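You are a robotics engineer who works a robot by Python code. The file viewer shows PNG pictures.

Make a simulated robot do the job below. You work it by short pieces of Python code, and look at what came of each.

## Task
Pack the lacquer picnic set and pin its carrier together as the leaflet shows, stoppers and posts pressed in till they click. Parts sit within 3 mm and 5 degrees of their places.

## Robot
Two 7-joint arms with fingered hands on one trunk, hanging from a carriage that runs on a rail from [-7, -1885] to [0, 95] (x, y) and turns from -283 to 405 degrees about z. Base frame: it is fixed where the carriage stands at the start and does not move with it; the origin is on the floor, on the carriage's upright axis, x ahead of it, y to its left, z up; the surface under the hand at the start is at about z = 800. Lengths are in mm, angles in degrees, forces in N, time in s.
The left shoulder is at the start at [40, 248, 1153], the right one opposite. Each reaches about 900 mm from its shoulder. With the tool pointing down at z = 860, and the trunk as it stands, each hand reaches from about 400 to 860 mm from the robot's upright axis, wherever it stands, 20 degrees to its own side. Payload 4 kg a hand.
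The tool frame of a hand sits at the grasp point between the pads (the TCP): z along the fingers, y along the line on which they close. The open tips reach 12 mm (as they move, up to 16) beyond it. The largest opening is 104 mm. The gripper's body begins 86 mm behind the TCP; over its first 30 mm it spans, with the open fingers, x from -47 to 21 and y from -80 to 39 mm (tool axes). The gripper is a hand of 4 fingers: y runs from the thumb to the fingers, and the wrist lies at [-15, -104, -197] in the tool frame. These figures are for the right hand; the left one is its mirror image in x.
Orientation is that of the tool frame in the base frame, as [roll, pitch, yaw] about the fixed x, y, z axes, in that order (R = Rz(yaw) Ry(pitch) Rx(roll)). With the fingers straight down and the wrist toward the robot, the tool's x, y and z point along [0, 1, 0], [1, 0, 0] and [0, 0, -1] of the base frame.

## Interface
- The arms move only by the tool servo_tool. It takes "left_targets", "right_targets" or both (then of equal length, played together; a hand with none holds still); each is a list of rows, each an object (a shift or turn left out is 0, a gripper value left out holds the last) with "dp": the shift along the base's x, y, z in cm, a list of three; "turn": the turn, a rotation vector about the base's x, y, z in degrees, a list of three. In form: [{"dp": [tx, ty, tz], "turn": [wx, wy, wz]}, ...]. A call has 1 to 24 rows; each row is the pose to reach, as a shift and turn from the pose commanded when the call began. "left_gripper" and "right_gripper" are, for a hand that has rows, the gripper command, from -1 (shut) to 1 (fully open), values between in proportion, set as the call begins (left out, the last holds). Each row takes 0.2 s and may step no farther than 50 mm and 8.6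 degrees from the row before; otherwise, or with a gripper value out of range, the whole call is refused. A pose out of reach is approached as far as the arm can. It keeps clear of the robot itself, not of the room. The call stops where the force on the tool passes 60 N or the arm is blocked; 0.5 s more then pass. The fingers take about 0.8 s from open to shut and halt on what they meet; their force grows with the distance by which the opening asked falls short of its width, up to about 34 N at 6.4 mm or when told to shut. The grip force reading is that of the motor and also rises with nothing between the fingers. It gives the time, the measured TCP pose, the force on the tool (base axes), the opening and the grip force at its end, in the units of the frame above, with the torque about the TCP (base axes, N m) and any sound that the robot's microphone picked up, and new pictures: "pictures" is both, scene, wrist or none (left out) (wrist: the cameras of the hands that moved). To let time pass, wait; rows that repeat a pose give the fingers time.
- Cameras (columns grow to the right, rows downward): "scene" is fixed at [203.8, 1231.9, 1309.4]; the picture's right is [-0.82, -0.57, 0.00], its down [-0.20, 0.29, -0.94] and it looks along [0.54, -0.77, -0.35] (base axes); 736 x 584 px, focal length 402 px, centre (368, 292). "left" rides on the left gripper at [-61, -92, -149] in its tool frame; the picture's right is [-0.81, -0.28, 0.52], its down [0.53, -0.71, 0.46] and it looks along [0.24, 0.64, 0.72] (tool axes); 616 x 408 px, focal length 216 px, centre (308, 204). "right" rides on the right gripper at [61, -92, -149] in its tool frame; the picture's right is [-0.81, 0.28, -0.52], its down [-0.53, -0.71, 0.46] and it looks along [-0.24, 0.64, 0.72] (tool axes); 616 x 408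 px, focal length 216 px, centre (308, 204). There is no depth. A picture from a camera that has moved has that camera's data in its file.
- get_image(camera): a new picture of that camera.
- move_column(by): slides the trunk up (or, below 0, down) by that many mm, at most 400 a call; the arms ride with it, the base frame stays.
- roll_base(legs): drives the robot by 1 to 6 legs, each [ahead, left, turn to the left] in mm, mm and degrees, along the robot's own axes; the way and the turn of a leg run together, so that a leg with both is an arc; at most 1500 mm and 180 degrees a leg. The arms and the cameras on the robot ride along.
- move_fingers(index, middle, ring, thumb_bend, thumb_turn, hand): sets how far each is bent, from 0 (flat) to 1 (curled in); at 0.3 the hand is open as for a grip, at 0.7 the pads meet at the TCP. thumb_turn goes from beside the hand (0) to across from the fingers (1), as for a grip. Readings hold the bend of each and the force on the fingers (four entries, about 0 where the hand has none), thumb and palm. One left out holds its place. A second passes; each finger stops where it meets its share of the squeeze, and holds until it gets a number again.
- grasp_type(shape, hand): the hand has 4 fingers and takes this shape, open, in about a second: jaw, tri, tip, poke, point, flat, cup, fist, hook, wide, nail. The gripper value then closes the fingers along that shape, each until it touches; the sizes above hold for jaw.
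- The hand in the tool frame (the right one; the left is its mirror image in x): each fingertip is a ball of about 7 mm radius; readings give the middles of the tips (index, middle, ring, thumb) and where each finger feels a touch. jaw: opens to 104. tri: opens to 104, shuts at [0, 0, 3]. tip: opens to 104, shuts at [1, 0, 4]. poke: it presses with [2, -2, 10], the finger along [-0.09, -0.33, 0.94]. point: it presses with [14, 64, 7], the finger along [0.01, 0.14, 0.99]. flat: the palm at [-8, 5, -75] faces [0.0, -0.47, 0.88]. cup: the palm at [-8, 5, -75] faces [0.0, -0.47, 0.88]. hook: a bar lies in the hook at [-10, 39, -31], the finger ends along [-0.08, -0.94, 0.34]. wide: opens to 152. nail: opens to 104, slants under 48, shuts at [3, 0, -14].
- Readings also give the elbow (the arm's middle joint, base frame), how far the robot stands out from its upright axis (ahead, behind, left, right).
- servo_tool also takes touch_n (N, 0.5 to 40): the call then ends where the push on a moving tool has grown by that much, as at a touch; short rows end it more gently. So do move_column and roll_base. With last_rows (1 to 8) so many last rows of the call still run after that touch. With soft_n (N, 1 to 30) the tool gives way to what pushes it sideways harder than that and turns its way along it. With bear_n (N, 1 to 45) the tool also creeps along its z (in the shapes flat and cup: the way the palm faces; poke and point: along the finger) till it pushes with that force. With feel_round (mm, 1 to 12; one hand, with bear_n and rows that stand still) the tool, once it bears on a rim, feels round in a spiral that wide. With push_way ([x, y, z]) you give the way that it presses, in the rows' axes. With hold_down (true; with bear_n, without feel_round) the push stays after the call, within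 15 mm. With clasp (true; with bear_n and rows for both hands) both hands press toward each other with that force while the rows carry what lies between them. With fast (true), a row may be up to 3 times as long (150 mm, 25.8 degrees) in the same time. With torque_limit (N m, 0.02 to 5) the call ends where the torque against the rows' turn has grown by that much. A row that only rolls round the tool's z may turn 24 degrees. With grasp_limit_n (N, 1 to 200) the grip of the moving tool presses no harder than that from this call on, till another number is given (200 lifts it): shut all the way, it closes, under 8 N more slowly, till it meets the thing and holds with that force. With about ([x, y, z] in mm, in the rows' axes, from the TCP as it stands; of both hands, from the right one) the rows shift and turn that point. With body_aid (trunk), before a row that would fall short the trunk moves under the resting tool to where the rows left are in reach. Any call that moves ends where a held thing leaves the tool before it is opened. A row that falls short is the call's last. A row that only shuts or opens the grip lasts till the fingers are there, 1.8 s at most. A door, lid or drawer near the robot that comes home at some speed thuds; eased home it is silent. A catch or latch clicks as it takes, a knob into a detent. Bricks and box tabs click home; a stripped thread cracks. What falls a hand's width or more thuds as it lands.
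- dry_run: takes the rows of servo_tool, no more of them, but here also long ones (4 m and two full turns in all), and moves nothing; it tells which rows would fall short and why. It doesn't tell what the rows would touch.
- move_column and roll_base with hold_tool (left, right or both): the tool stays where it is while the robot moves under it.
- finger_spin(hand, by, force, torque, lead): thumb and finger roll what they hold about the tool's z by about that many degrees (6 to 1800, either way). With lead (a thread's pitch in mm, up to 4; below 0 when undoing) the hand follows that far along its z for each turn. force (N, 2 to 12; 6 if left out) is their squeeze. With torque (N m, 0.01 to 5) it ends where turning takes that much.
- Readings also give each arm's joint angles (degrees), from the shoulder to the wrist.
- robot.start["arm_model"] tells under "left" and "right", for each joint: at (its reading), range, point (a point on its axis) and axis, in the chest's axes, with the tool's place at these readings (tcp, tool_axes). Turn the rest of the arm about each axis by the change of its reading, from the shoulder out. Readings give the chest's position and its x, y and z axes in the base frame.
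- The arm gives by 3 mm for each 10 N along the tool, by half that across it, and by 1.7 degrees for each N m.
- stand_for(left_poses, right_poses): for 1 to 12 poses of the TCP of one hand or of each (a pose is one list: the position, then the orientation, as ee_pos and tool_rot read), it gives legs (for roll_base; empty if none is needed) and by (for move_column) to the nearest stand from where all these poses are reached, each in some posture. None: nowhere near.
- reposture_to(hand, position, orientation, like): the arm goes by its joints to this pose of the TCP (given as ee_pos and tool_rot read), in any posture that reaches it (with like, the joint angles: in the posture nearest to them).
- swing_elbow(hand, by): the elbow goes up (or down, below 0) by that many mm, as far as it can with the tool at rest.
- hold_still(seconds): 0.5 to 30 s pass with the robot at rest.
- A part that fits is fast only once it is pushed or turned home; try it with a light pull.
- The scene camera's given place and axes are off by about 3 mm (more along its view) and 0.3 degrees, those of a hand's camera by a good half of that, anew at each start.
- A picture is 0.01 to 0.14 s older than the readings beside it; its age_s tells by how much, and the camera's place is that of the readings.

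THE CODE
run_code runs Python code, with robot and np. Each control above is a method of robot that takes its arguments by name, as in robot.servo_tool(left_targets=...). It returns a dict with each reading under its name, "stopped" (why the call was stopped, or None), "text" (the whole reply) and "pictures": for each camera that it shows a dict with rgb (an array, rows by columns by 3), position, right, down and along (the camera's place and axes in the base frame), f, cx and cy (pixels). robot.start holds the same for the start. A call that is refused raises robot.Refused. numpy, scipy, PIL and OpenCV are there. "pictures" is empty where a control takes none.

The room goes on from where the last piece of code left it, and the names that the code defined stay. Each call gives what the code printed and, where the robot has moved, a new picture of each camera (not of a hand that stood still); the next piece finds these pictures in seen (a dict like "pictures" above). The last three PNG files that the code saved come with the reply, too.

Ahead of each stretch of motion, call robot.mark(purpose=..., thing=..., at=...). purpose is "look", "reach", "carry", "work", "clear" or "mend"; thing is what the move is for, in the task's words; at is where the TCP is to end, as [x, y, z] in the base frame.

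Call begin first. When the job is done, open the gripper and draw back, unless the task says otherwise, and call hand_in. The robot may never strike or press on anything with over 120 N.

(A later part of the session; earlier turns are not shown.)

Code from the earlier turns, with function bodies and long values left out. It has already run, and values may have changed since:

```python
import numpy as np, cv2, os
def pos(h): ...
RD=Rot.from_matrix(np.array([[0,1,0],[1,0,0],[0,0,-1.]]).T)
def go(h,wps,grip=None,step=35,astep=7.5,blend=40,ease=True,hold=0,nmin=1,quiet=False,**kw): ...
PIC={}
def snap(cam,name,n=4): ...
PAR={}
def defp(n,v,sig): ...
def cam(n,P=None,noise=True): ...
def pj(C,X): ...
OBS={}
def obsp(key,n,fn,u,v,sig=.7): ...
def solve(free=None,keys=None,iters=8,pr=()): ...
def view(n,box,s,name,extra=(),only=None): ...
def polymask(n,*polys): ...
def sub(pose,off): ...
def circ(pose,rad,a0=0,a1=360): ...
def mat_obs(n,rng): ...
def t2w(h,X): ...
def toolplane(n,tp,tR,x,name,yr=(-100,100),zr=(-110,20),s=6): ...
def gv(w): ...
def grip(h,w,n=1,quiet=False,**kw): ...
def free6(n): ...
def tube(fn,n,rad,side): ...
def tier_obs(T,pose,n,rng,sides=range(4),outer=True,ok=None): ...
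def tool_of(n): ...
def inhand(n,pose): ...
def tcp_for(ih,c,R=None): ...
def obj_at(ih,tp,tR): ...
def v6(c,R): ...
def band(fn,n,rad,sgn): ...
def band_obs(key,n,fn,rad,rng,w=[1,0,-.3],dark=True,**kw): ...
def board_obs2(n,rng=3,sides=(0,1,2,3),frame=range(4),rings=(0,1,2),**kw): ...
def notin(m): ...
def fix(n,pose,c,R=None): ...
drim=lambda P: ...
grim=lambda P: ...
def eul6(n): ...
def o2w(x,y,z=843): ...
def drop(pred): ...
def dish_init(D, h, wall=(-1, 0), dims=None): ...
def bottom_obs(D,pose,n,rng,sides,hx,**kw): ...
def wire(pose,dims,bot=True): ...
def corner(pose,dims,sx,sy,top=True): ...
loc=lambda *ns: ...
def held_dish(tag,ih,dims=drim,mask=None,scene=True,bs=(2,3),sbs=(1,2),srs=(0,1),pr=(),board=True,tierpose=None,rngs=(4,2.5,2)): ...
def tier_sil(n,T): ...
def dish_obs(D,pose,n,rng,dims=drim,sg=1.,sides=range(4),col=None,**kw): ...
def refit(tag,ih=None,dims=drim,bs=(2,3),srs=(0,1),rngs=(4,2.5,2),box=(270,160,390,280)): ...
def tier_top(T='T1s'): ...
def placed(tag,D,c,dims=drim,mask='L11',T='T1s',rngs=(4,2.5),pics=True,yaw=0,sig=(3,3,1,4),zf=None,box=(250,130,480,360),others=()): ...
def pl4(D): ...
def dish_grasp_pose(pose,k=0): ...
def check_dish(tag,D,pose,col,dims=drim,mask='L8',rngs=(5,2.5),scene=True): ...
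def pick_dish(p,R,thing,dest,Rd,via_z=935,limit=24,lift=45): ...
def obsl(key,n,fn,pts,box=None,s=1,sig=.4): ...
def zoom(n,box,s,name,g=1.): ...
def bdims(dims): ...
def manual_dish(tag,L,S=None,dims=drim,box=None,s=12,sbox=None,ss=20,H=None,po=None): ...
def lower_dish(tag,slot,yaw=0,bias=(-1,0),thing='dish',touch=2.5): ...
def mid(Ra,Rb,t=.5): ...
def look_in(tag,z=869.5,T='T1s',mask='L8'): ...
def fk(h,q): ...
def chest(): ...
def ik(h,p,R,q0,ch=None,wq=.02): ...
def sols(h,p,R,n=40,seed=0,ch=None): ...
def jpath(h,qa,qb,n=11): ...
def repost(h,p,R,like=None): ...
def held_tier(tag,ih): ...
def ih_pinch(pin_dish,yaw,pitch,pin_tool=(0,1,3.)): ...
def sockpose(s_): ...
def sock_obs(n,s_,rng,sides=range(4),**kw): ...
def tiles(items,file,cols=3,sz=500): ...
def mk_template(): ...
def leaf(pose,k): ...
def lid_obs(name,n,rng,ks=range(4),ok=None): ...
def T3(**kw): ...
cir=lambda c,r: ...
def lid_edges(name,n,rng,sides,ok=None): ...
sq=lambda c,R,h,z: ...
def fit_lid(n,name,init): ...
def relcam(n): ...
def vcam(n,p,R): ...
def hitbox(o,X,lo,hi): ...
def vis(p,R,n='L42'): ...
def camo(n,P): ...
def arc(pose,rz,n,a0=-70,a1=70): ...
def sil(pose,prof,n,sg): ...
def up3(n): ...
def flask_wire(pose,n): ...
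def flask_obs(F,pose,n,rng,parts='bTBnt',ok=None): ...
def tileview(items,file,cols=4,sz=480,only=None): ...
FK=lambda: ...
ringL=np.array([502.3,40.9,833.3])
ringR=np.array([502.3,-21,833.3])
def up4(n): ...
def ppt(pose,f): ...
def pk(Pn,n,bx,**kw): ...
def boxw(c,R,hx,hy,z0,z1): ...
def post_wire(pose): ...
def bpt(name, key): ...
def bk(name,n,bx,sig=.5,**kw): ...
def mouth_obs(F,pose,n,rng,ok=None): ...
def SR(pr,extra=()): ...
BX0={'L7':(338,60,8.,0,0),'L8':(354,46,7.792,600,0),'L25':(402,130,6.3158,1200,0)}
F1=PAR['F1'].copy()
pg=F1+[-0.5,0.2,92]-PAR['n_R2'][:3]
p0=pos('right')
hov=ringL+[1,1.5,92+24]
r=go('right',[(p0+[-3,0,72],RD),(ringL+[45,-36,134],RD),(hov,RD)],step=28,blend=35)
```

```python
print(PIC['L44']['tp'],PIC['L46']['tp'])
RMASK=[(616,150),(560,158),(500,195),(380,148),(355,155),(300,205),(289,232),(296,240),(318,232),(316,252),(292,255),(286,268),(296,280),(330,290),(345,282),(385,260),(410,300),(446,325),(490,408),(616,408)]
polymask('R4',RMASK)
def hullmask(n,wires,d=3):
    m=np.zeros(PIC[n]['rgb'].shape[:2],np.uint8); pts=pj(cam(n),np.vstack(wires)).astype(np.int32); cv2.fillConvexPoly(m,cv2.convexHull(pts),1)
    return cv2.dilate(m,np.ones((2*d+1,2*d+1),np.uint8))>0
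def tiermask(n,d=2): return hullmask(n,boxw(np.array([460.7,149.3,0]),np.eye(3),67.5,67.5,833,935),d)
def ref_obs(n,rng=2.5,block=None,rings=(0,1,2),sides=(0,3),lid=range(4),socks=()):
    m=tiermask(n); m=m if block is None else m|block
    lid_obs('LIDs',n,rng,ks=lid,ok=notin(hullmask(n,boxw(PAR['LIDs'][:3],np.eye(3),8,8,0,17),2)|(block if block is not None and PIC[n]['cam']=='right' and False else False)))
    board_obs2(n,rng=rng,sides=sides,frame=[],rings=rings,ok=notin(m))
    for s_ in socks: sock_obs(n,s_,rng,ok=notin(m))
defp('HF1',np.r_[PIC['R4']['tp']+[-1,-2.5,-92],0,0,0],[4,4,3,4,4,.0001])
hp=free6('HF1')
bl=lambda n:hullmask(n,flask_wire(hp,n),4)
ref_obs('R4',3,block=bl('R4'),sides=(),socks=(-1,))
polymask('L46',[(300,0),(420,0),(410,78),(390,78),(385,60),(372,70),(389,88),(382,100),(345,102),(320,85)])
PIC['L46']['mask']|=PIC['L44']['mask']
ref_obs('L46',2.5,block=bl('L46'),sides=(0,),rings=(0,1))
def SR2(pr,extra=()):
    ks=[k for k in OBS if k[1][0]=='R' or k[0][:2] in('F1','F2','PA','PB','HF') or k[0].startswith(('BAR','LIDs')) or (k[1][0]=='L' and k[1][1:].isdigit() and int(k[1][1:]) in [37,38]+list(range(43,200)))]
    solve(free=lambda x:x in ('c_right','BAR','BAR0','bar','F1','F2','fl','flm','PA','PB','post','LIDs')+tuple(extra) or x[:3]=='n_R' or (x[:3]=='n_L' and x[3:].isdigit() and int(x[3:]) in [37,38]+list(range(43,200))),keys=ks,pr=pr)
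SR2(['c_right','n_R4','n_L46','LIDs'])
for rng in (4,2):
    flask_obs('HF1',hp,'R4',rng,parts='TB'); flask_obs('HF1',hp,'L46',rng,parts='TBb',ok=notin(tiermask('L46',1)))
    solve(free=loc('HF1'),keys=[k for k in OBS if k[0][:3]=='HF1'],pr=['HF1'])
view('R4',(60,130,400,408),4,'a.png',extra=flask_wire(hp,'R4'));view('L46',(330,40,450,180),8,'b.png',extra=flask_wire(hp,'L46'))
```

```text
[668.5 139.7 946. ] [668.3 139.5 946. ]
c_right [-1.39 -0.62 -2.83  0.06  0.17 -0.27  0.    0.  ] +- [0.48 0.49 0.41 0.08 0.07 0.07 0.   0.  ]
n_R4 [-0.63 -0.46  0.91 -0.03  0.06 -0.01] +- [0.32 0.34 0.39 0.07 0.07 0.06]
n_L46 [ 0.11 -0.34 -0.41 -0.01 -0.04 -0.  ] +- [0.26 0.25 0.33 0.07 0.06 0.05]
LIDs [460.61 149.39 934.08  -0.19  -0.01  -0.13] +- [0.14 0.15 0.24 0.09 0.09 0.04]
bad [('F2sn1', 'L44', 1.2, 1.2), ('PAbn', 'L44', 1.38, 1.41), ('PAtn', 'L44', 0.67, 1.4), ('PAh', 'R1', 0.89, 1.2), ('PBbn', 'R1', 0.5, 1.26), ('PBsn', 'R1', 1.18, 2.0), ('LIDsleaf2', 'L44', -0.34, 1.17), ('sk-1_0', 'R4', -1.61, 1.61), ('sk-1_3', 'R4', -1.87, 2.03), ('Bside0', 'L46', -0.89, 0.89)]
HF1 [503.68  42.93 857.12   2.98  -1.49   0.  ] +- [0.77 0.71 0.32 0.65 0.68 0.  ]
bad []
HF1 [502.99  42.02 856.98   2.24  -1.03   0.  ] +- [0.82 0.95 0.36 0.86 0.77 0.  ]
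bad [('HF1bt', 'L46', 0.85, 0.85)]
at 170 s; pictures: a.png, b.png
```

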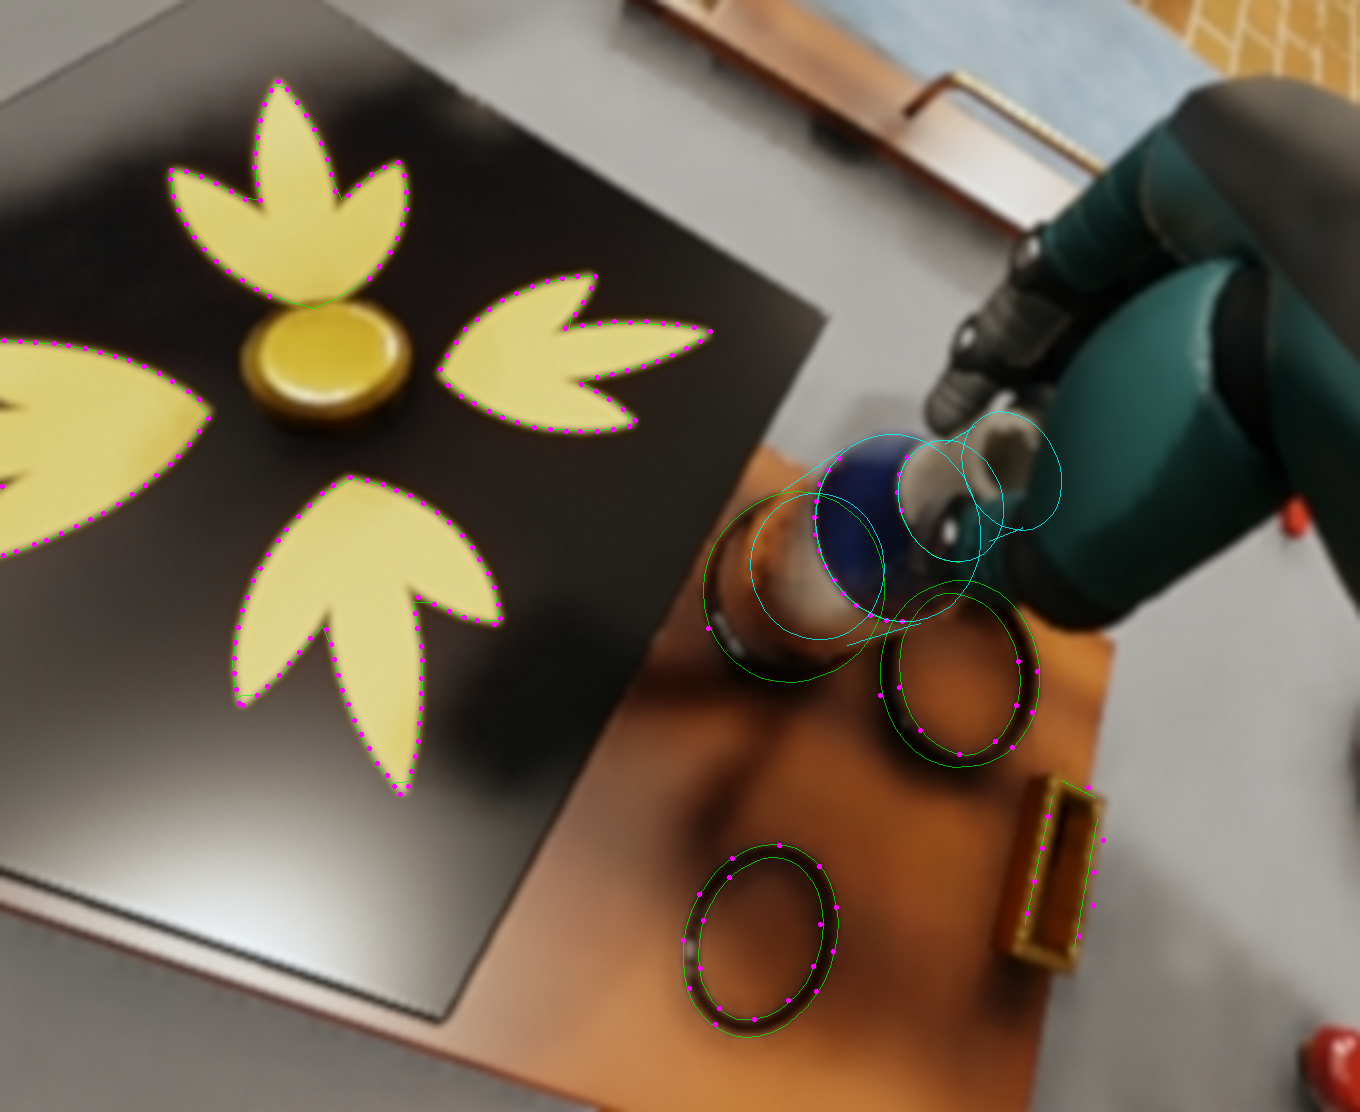

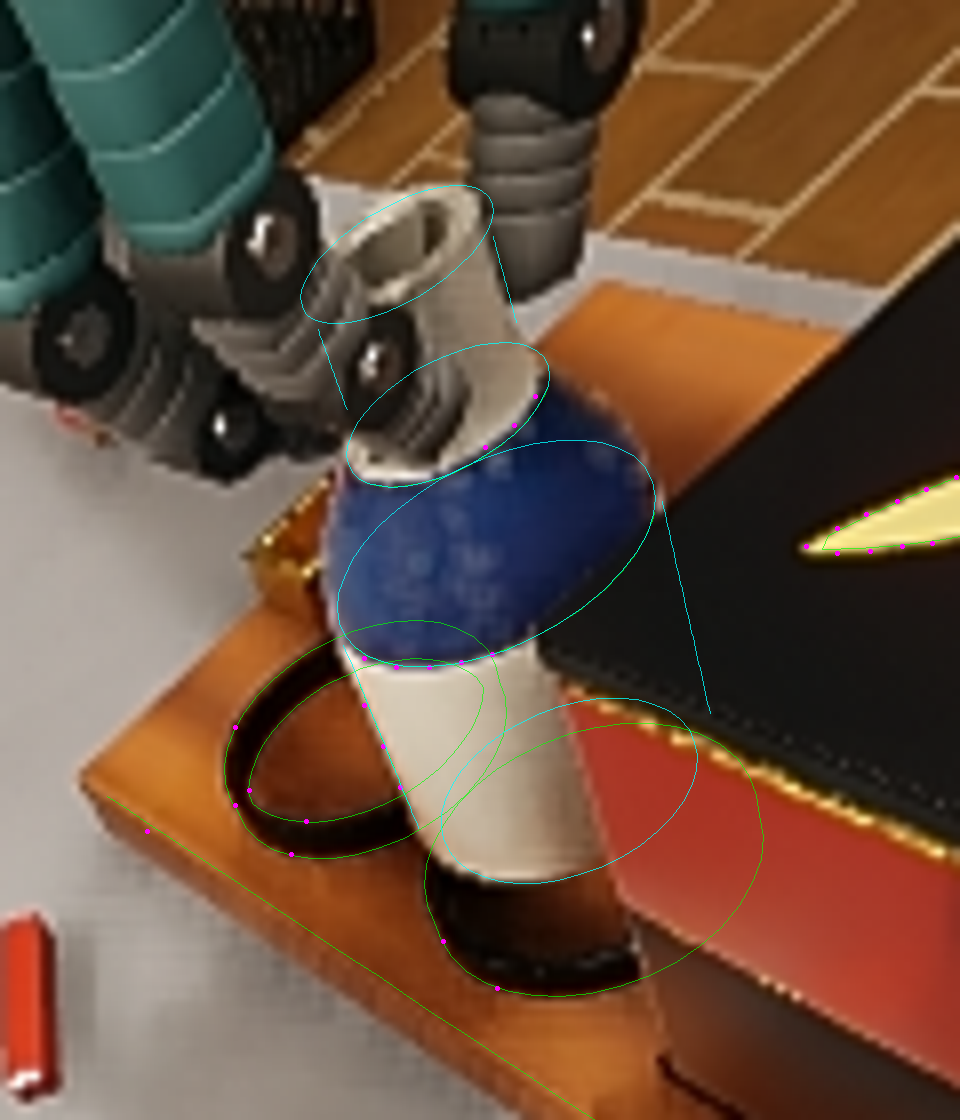

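```python
for k in [('sk-1_0','R4'),('sk-1_3','R4'),('Bside0','L46'),('Bside0','L44')]: OBS.pop(k,None)
obsp('HF1top','L46',lambda P:hp(P)[0]+hp(P)[1][:,2]*P['fl'][7],330+393/8,40+252/8,.5)
solve(free=loc('HF1'),keys=[k for k in OBS if k[0][:3]=='HF1'],pr=['HF1'])
p,Rt=fix('R4',hp,ringL,None); print(p,(Rt*RD.inv()).as_rotvec(degrees=True))
r=go('right',[(p+[0,0,14],Rt),(p+[0,0,9],Rt),(p+[0,0,-3],Rt)],step=4,touch_n=2.5)
print(pos('right')-p)
snap('right','R5');snap('left','L47')
zoom('R5',(180,170,360,350),5,'a.png');zoom('L47',(330,40,450,180),8,'b.png')
```

```text
HF1 [503.09  42.23 857.02   2.42  -1.14   0.  ] +- [0.75 0.92 0.34 0.84 0.67 0.  ]
bad []
[504.3  44.7 925.9] [-2.2  1.1 -0.2]
right pos [505.2  45.3 923.8] rot [-2.1  1.3 -0.1] F [-0.4, 0.1, 1.9] T [-0.02, -0.01, 0.04] w 14.4 ff [3.9, 6.0, 0.0, 0.0, 8.6, 0.0] stop None t 172.0
   > right_touch: [[3.9, 7.8, 3.6], [-6.8, 9.3, 3.9], -, [-2.4, -12.5, 2.4]]
[ 0.9  0.6 -2.1]
at 172 s; pictures: scene, right, a.png, b.png
```

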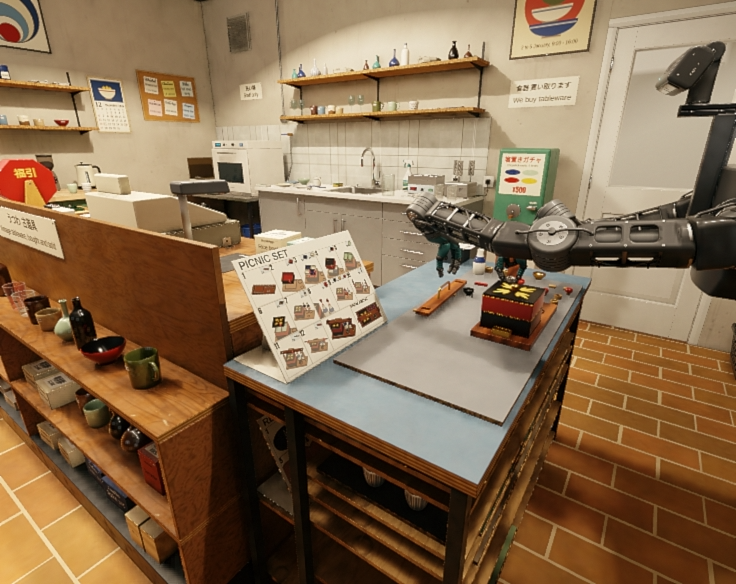

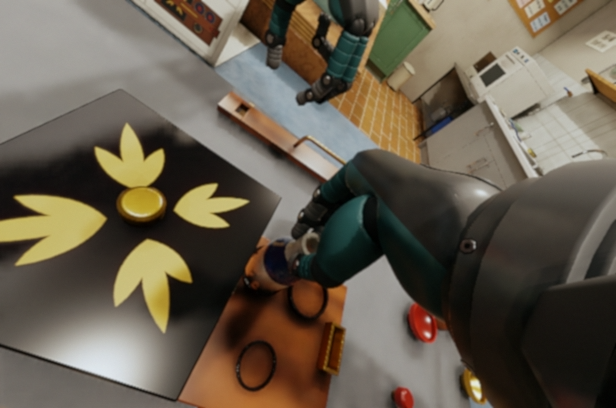

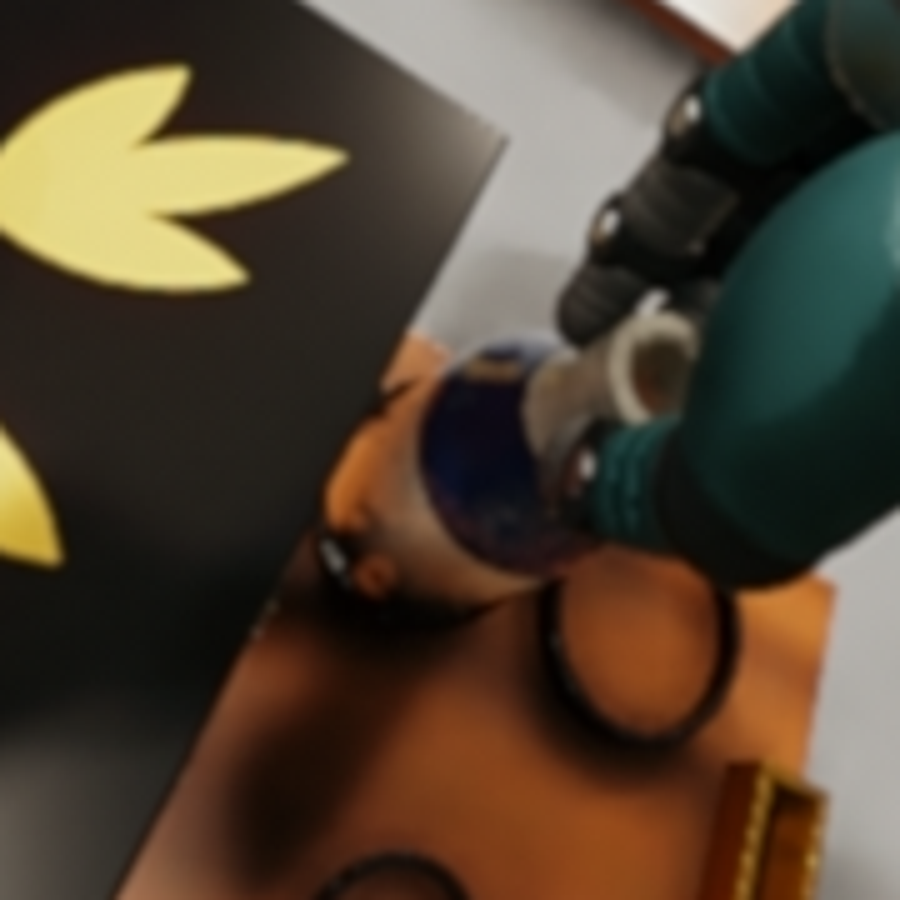

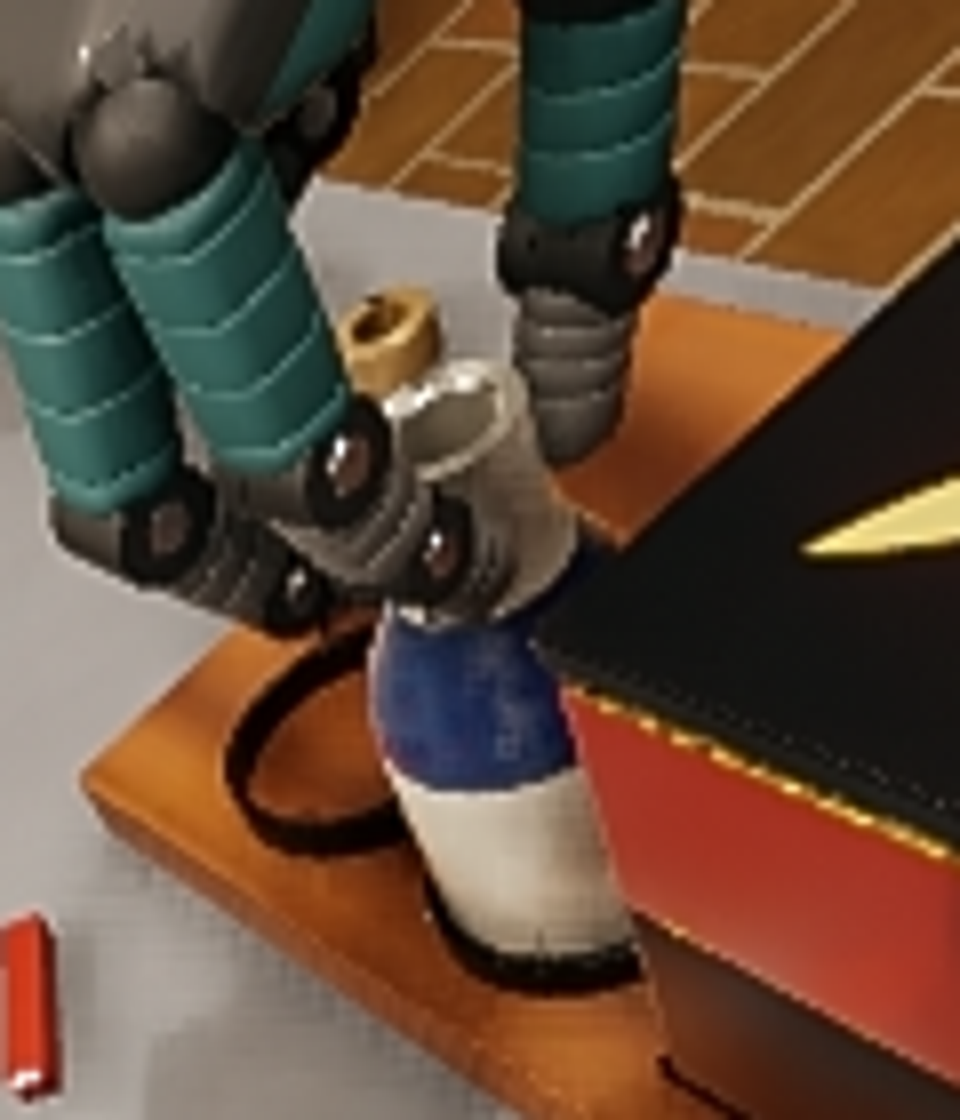

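```python
robot.mark(purpose='clear',thing='first flask',at=list(map(float,pos('right')+[0,0,36])))
r=grip('right',46)
snap('left','L48')
F2=PAR['F2'].copy(); print(F2)
robot.mark(purpose='reach',thing='second flask',at=[float(F2[0]),float(F2[1]),float(F2[2]+92)])
p0=pos('right')
r=go('right',[(p0+[0,0,40],RD),((670,-140,975),RD),(F2+[0,2,150],RD),(F2+[0,0,124],RD)],step=32,blend=35)
snap('right','R6');snap('left','L49');snap('scene','S49')
print(r['right_elbow'])
zoom('R6',(0,0,616,408),2.5,'a.png');zoom('L49',(330,40,450,180),8,'b.png')
```

```text
right pos [504.4  45.3 922.5] rot [-2.1  1.3 -0.1] F [0.0, -0.4, -0.4] T [0.0, -0.01, -0.01] w 46.1 ff [0.0, 0.0, 0.0, 0.1, 0.0, 0.0] stop None t 173.3
   > left_mean force: [0.08, 0.12, -0.25]
   > right_mean force: [-0.02, -0.22, 0.5]
   tips [[9.2, 29.5, 4.0], [-8.5, 30.4, 3.7], [-25.3, -6.8, -56.2], [-0.5, -30.4, 2.9]] gf 0.1
[ 724.6 -312.6  813.4]
right pos [ 724.1 -313.7  937.9] rot [-0.2 -0.  -0. ] F [0.4, -0.1, 0.3] T [0.01, 0.01, 0.01] w 46.2 ff [0.1, 0.0, 0.0, 0.0, 0.0, 0.1] stop None t 177.0
[291.1, -434.0, 1061.3]
at 177 s; pictures: scene, right, a.png, b.png
```

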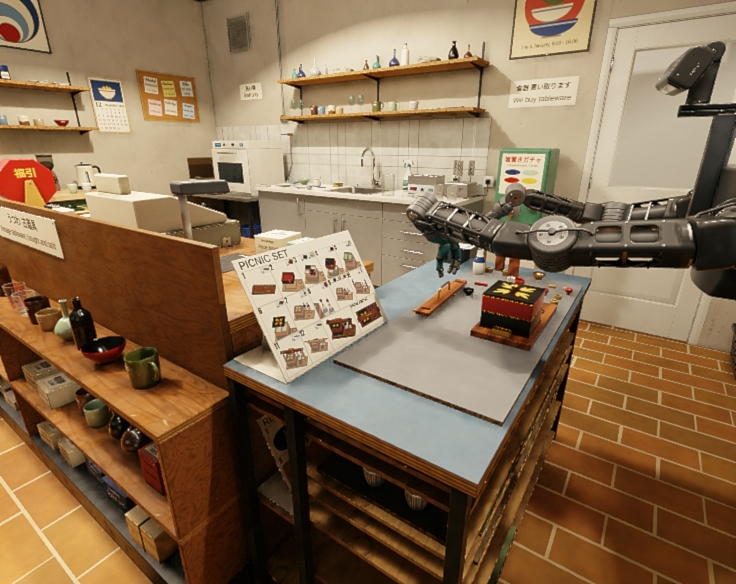

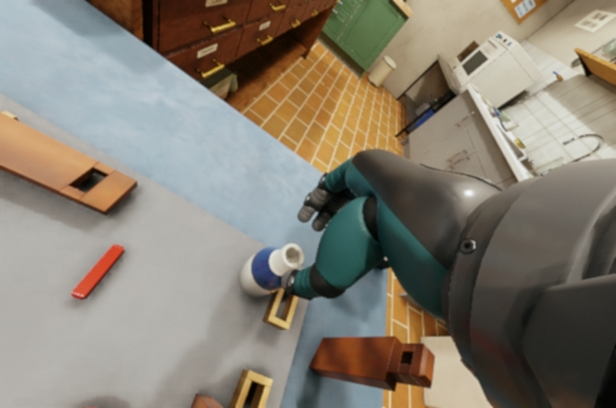

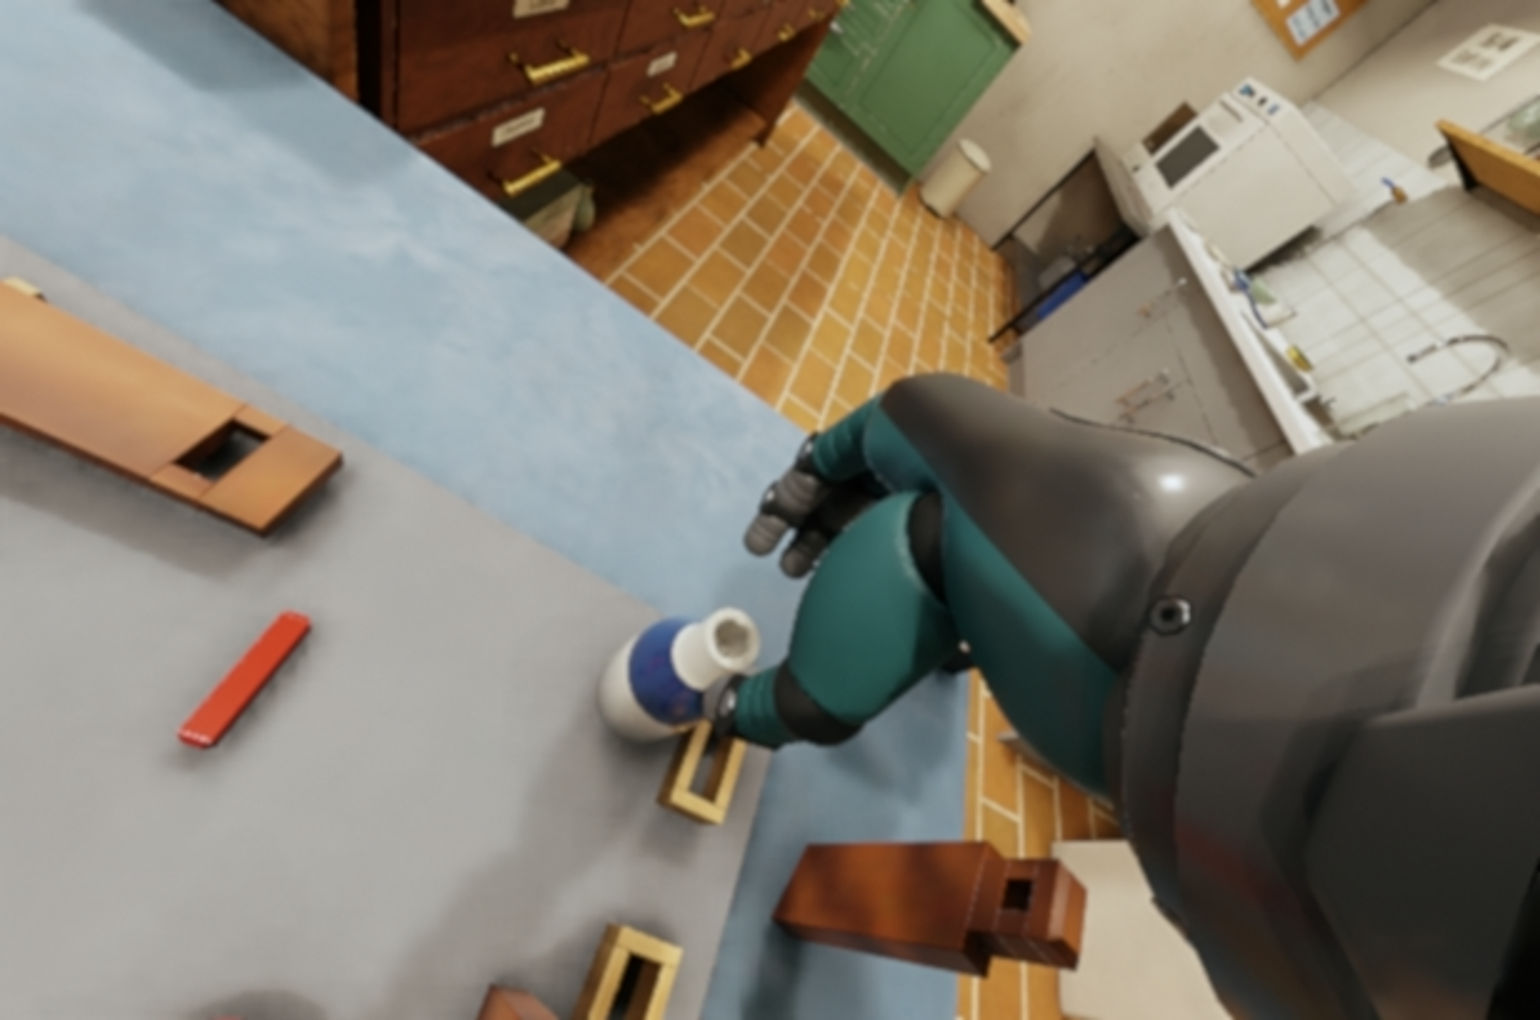

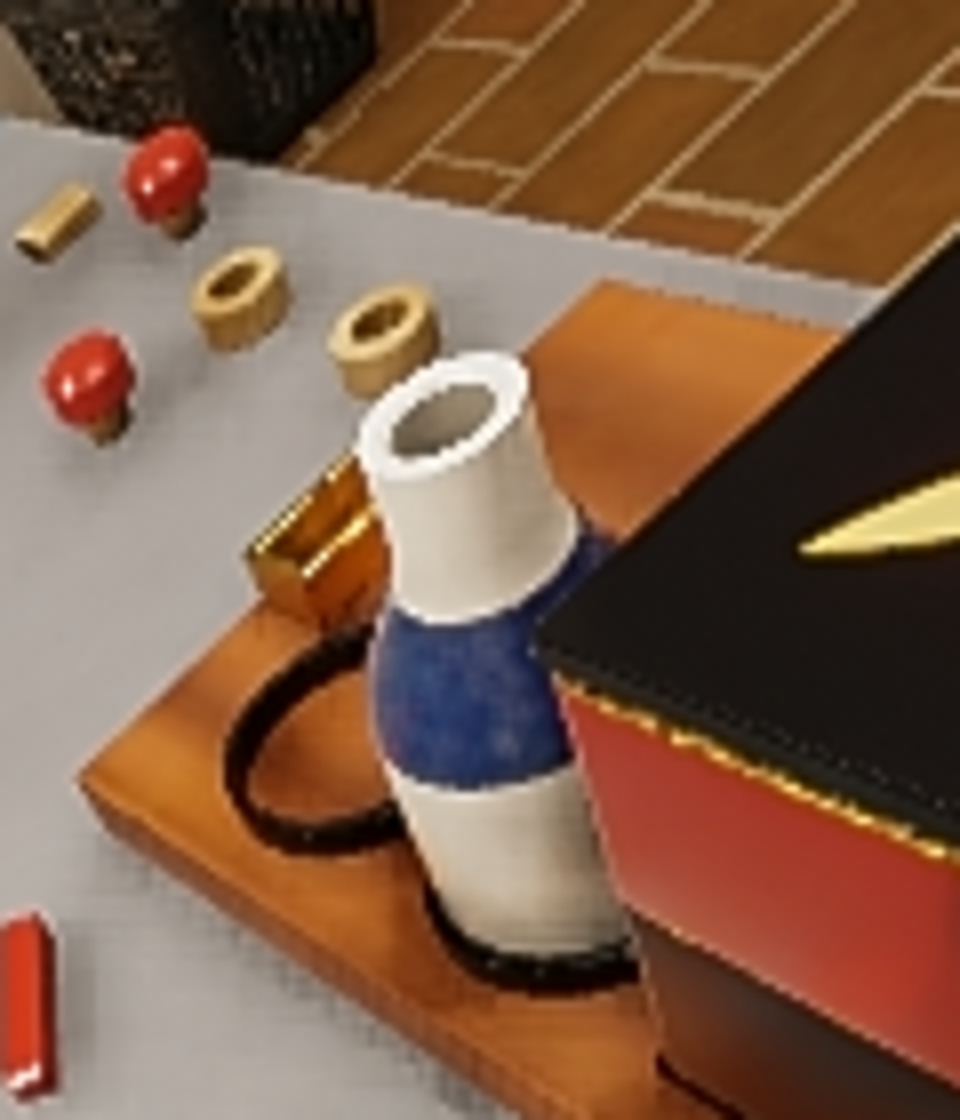

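```python
PIC['R6']['mask']=PIC['R2']['mask']; PIC['R3']['mask']=PIC['R4']['mask']; PIC['R5']['mask']=PIC['R4']['mask']
bk('BAR','R6',(0,0,2.5,0,0),sig=.6,cRf=(342,456),cRn=(262,528),iRf=(231,420),oRf=(273,437),iRn=(174,463),oRn=(214,483))
PIC['L49']['mask']=PIC['L44']['mask']
defp('FA',ringL,[1.5,1.5,.3])
ref_obs('L49',2,block=hullmask('L49',flask_wire(up3('FA'),'L49'),3),sides=(),rings=(0,1))
ref_obs('R5',2.5,block=hullmask('R5',flask_wire(up3('FA'),'R5'),4),sides=(),rings=(1,2))
for rng in (3,1.5):
    flask_obs('F2',up3('F2'),'R6',rng,parts='TB'); mouth_obs('F2',up3('F2'),'R6',rng)
    flask_obs('HFA',up3('FA'),'L49',rng,parts='TBbn',ok=notin(tiermask('L49',1))); mouth_obs('HFA',up3('FA'),'L49',rng)
    SR2(['c_right','F2','FA','fl','flm','n_R6','BAR'],extra=['FA'])
tileview([('R6',PAR['F2']+[0,0,55],60,flask_wire(up3('F2'),'R6')),('L49',PAR['FA']+[0,0,55],60,flask_wire(up3('FA'),'L49'))],'a.png',cols=2,sz=700)
```

```text
c_right [-1.1  -0.88 -3.32  0.05  0.2  -0.26  0.    0.  ] +- [0.38 0.37 0.33 0.06 0.06 0.05 0.   0.  ]
F2 [ 724.33 -314.1   813.06] +- [0.31 0.46 0.26]
FA [503.27  40.71 833.47] +- [0.32 0.48 0.29]
fl [ 23.76  23.07  50.75  13.98  75.4   11.62  12.5  100.48] +- [0.17 0.16 0.34 0.22 0.36 0.2  2.   0.35]
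flm [11.95  7.38] +- [0.27 0.23]
n_R6 [ 1.46  0.56  0.68  0.02 -0.04 -0.02] +- [0.32 0.36 0.42 0.08 0.08 0.07]
BAR [717.95  33.91 832.14   0.06   0.73   3.33] +- [0.34 0.22 0.6  0.19 0.9  0.11]
bad [('F2sn1', 'L44', 1.39, 1.39), ('PAbn', 'L44', 1.36, 1.38), ('PAtn', 'L44', 0.66, 1.4), ('PAh', 'R1', 0.88, 1.18), ('PBbn', 'R1', 0.5, 1.25), ('PBsn', 'R1', 1.18, 2.01), ('LIDsleaf2', 'L44', -0.34, 1.17), ('BARiRf', 'R6', 0.12, 0.97)]
c_right [-1.1  -0.88 -3.28  0.05  0.2  -0.26  0.    0.  ] +- [0.38 0.37 0.33 0.06 0.06 0.05 0.   0.  ]
F2 [ 724.24 -313.97  813.07] +- [0.31 0.46 0.26]
FA [503.23  40.71 833.44] +- [0.32 0.48 0.29]
fl [ 23.77  23.1   50.81  14.03  75.45  11.65  12.5  100.44] +- [0.17 0.16 0.33 0.22 0.35 0.2  2.   0.34]
flm [12.28  7.46] +- [0.26 0.21]
n_R6 [ 1.55  0.58  0.68  0.03 -0.04 -0.01] +- [0.32 0.36 0.42 0.08 0.08 0.07]
BAR [717.95  33.91 832.15   0.06   0.74   3.34] +- [0.34 0.22 0.59 0.19 0.9  0.11]
bad [('F2sn1', 'L44', 1.42, 1.42), ('PAbn', 'L44', 1.36, 1.38), ('PAtn', 'L44', 0.66, 1.4), ('PAh', 'R1', 0.88, 1.19), ('PBbn', 'R1', 0.5, 1.26), ('PBsn', 'R1', 1.18, 2.01), ('LIDsleaf2', 'L44', -0.33, 1.17), ('BARiRn', 'R6', -0.46, 0.96)]
at 177 s; pictures: a.png
```

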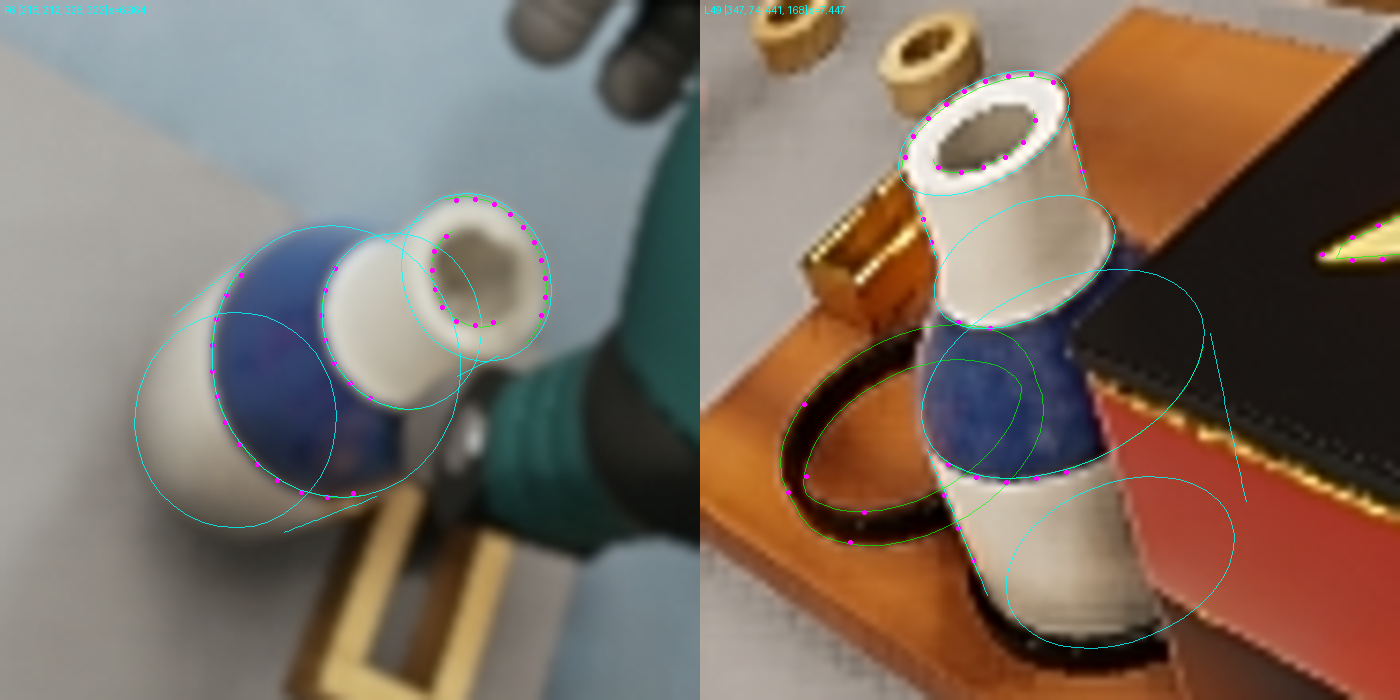

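```python
F2=PAR['F2'].copy()
pg=F2+[-0.3,-0.5,92]-PAR['n_R6'][:3]
r=go('right',[(pg+[0,0,15],RD),(pg,RD)],step=12,touch_n=3)
r=grip('right',0,grasp_limit_n=11)
ff=r['right_finger forces']
if min(ff[0],ff[1],ff[4])>1.5:
    p0=pos('right'); hov=ringR+[1,0.5,92+24]
    robot.mark(purpose='carry',thing='second flask',at=list(map(float,ringR+[1,0.5,92])))
    r=go('right',[(p0+[0,1,62],RD),((665,-150,972),RD),(ringR+[22,-18,134],RD),(hov,RD)],step=28,blend=35)
snap('right','R7');snap('left','L50');snap('scene','S50')
zoom('R7',(60,130,400,408),4,'a.png');zoom('L50',(300,20,480,200),6,'b.png')
```

```text
right pos [ 723.1 -315.1  903.7] rot [-0.3 -0.  -0. ] F [-0.7, 0.8, 0.6] T [0.03, -0.01, 0.05] w 46.2 ff [0.0, 0.1, 0.0, 0.0, 0.0, 0.1] stop None t 178.7
right pos [ 724.3 -315.5  903.7] rot [-0.3 -0.1  0. ] F [-0.4, -0.4, 0.5] T [-0.03, -0.03, -0.02] w 15.2 ff [3.1, 4.4, 0.1, 0.0, 6.8, 0.0] stop None t 180.8
   > left_mean force: [-0.16, 0.2, -0.1]
   > right_mean force: [0.24, -0.07, 0.18]
   > right_touch: [[7.6, 6.5, 4.0], [-6.9, 8.1, 4.5], -, [-1.3, -12.8, 3.3]]
   tips [[8.6, 11.3, 3.3], [-9.1, 13.1, 4.6], [-24.5, -7.2, -59.6], [-0.4, -17.3, 3.0]] gf 7.5
right pos [502.3 -19.1 948.6] rot [-0.   0.2 -0. ] F [0.2, 0.1, -1.1] T [0.0, -0.03, -0.01] w 13.1 ff [4.1, 6.2, 0.0, 0.0, 9.5, 0.0] stop None t 184.9
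   > right_touch: [[5.6, 6.5, 4.5], [-8.5, 8.4, 3.9], -, [-1.7, -13.1, 2.5]]
at 185 s; pictures: scene, right, a.png, b.png
```

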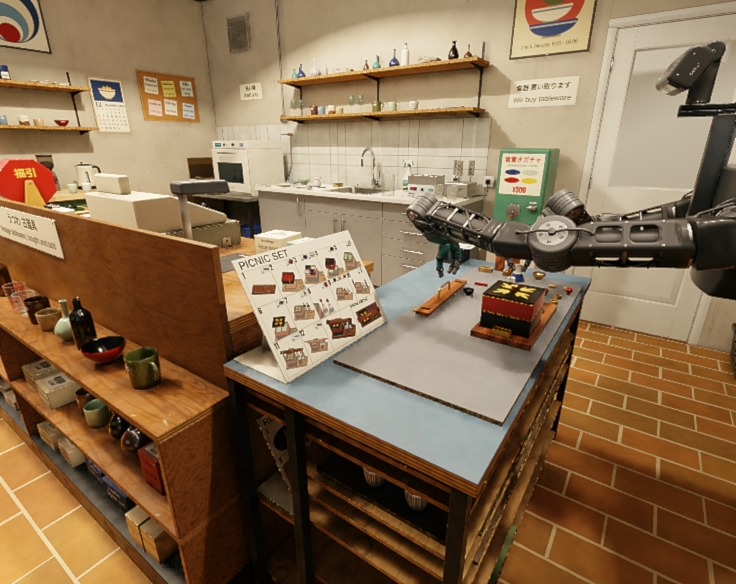

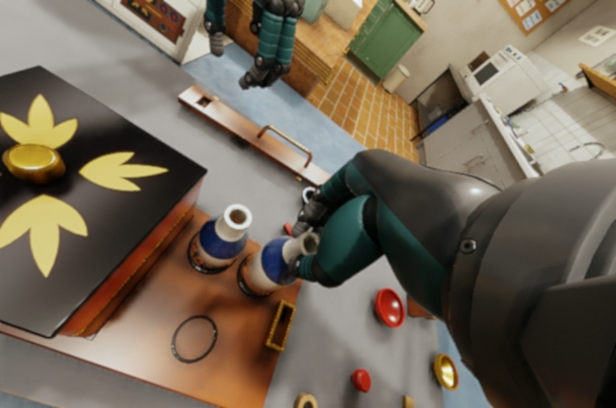

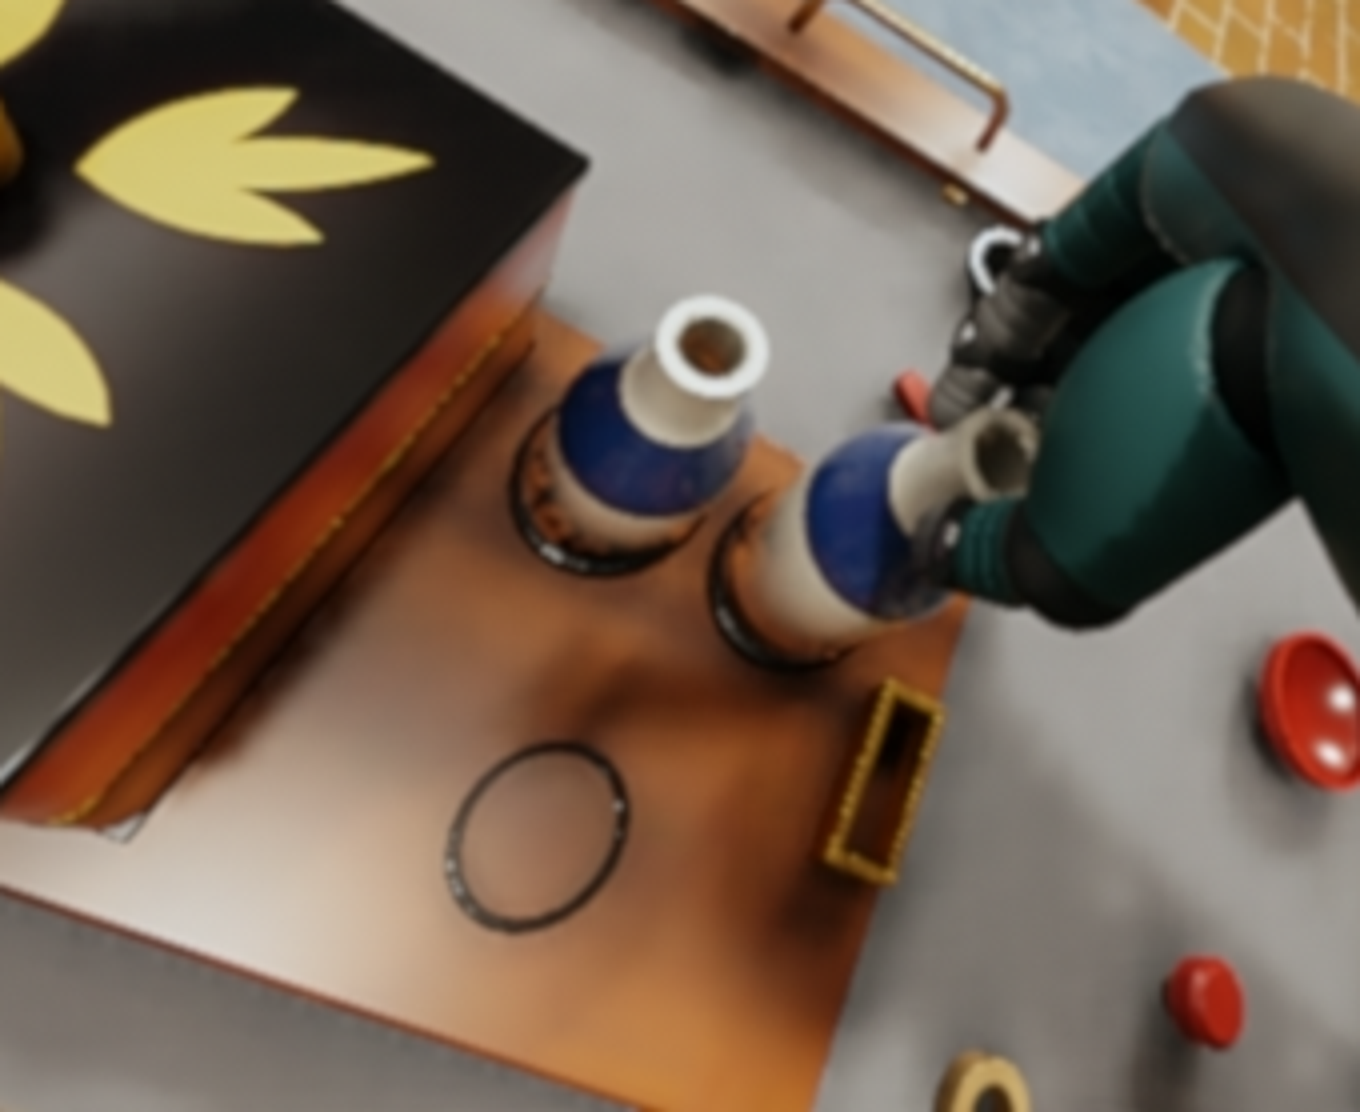

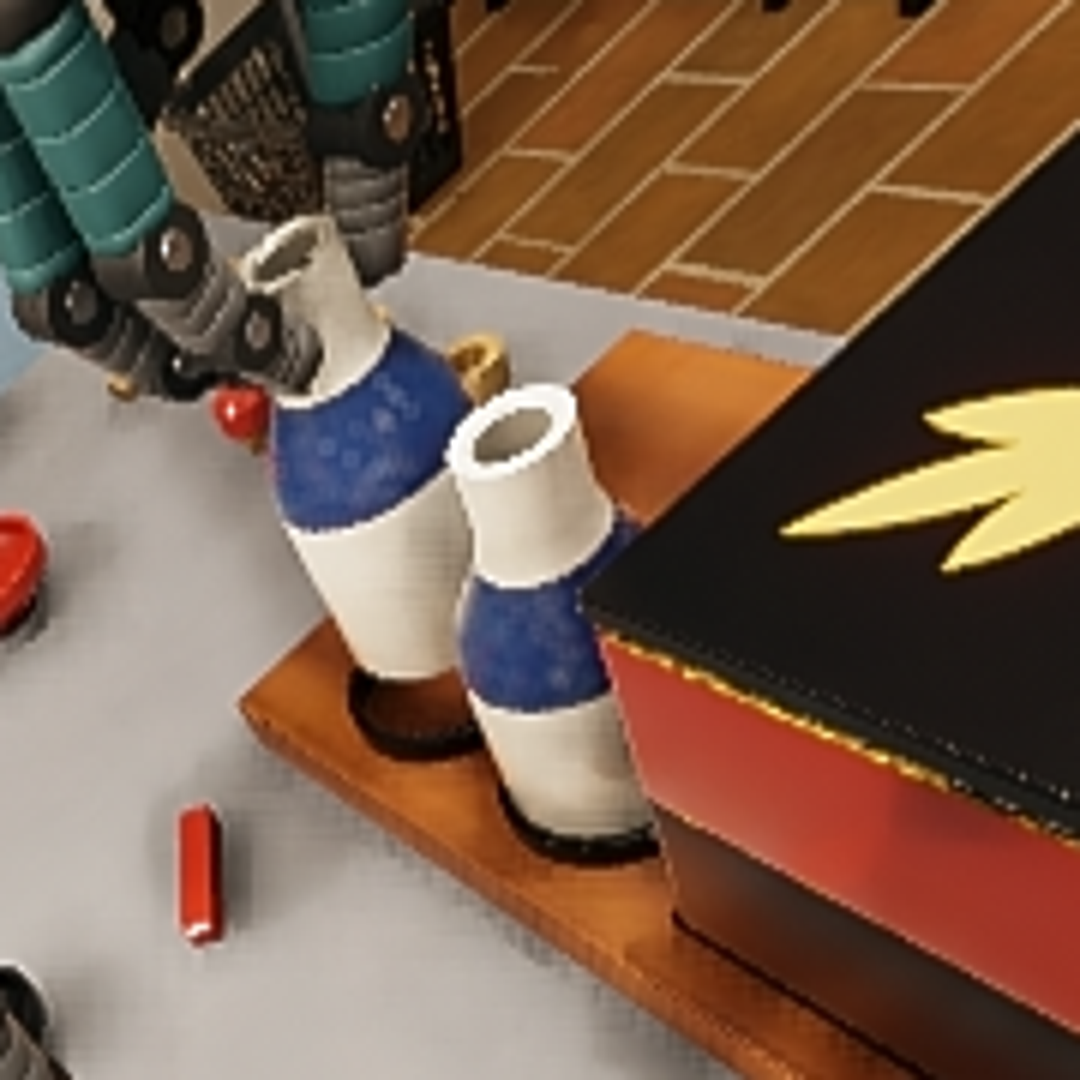

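```python
PIC['R7']['mask']=PIC['R4']['mask']
polymask('L50',[(290,0),(372,0),(368,64),(360,66),(355,54),(340,62),(354,78),(350,84),(325,84),(300,70)]); PIC['L50']['mask']|=PIC['L44']['mask']
defp('HF2',np.r_[PIC['R7']['tp']+[-2,-1.5,-91.5],0,0,0],[4,4,3,4,4,.0001]); hp2=free6('HF2')
fm=lambda n,pose,d=3:hullmask(n,flask_wire(pose,n),d)
ref_obs('R7',3,block=fm('R7',hp2,4)|fm('R7',up3('FA')),sides=(2,))
ref_obs('L50',2,block=fm('L50',hp2,4)|fm('L50',up3('FA')),sides=(),rings=(0,1))
for n in ('R7','L50'):
    flask_obs('HFA',up3('FA'),n,2,parts='TB',ok=notin(tiermask(n,1))); mouth_obs('HFA',up3('FA'),n,2)
obsp('HF2top','L50',lambda P:hp2(P)[0]+hp2(P)[1][:,2]*P['fl'][7],300+287/6,20+254/6,.5)
SR2(['c_right','n_R7','n_L50','FA'],extra=['FA'])
for rng in (4,2):
    flask_obs('HF2',hp2,'R7',rng,parts='TB'); flask_obs('HF2',hp2,'L50',rng,parts='TBb',ok=notin(fm('L50',up3('FA'),2)))
    solve(free=loc('HF2'),keys=[k for k in OBS if k[0][:3]=='HF2'],pr=['HF2'])
view('R7',(160,180,340,380),5,'a.png',extra=flask_wire(hp2,'R7'));view('L50',(320,40,440,180),8,'b.png',extra=flask_wire(hp2,'L50'))
p,Rt=fix('R7',hp2,ringR,None); print(p,(Rt*RD.inv()).as_rotvec(degrees=True))
```

```text
c_right [-1.07 -0.64 -3.56  0.12  0.25 -0.22  0.    0.  ] +- [0.34 0.34 0.29 0.06 0.06 0.05 0.   0.  ]
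n_R7 [ 0.   -0.02  0.82 -0.   -0.14 -0.  ] +- [0.24 0.24 0.28 0.06 0.06 0.05]
n_L50 [-0.15 -0.25 -0.7   0.03 -0.05 -0.02] +- [0.23 0.21 0.31 0.06 0.06 0.05]
FA [502.81  40.23 832.95] +- [0.12 0.15 0.2 ]
bad [('F2sn1', 'L44', 1.42, 1.42), ('PAbn', 'L44', 1.34, 1.36), ('PAtn', 'L44', 0.66, 1.42), ('PAh', 'R1', 0.87, 1.16), ('PBbn', 'R1', 0.53, 1.27), ('PBsn', 'R1', 1.15, 1.98), ('LIDsleaf2', 'L44', -0.34, 1.17), ('Bring1b', 'R7', 2.21, 2.3)]
HF2 [499.46 -17.77 857.61   1.97   0.19   0.  ] +- [0.74 0.77 0.31 0.71 0.62 0.  ]
bad []
HF2 [499.29 -18.   857.54   1.81   0.3    0.  ] +- [0.71 0.86 0.33 0.79 0.62 0.  ]
bad []
[504.8 -19.2 924.4] [-1.8 -0.1  0. ]
at 185 s; pictures: a.png, b.png
```

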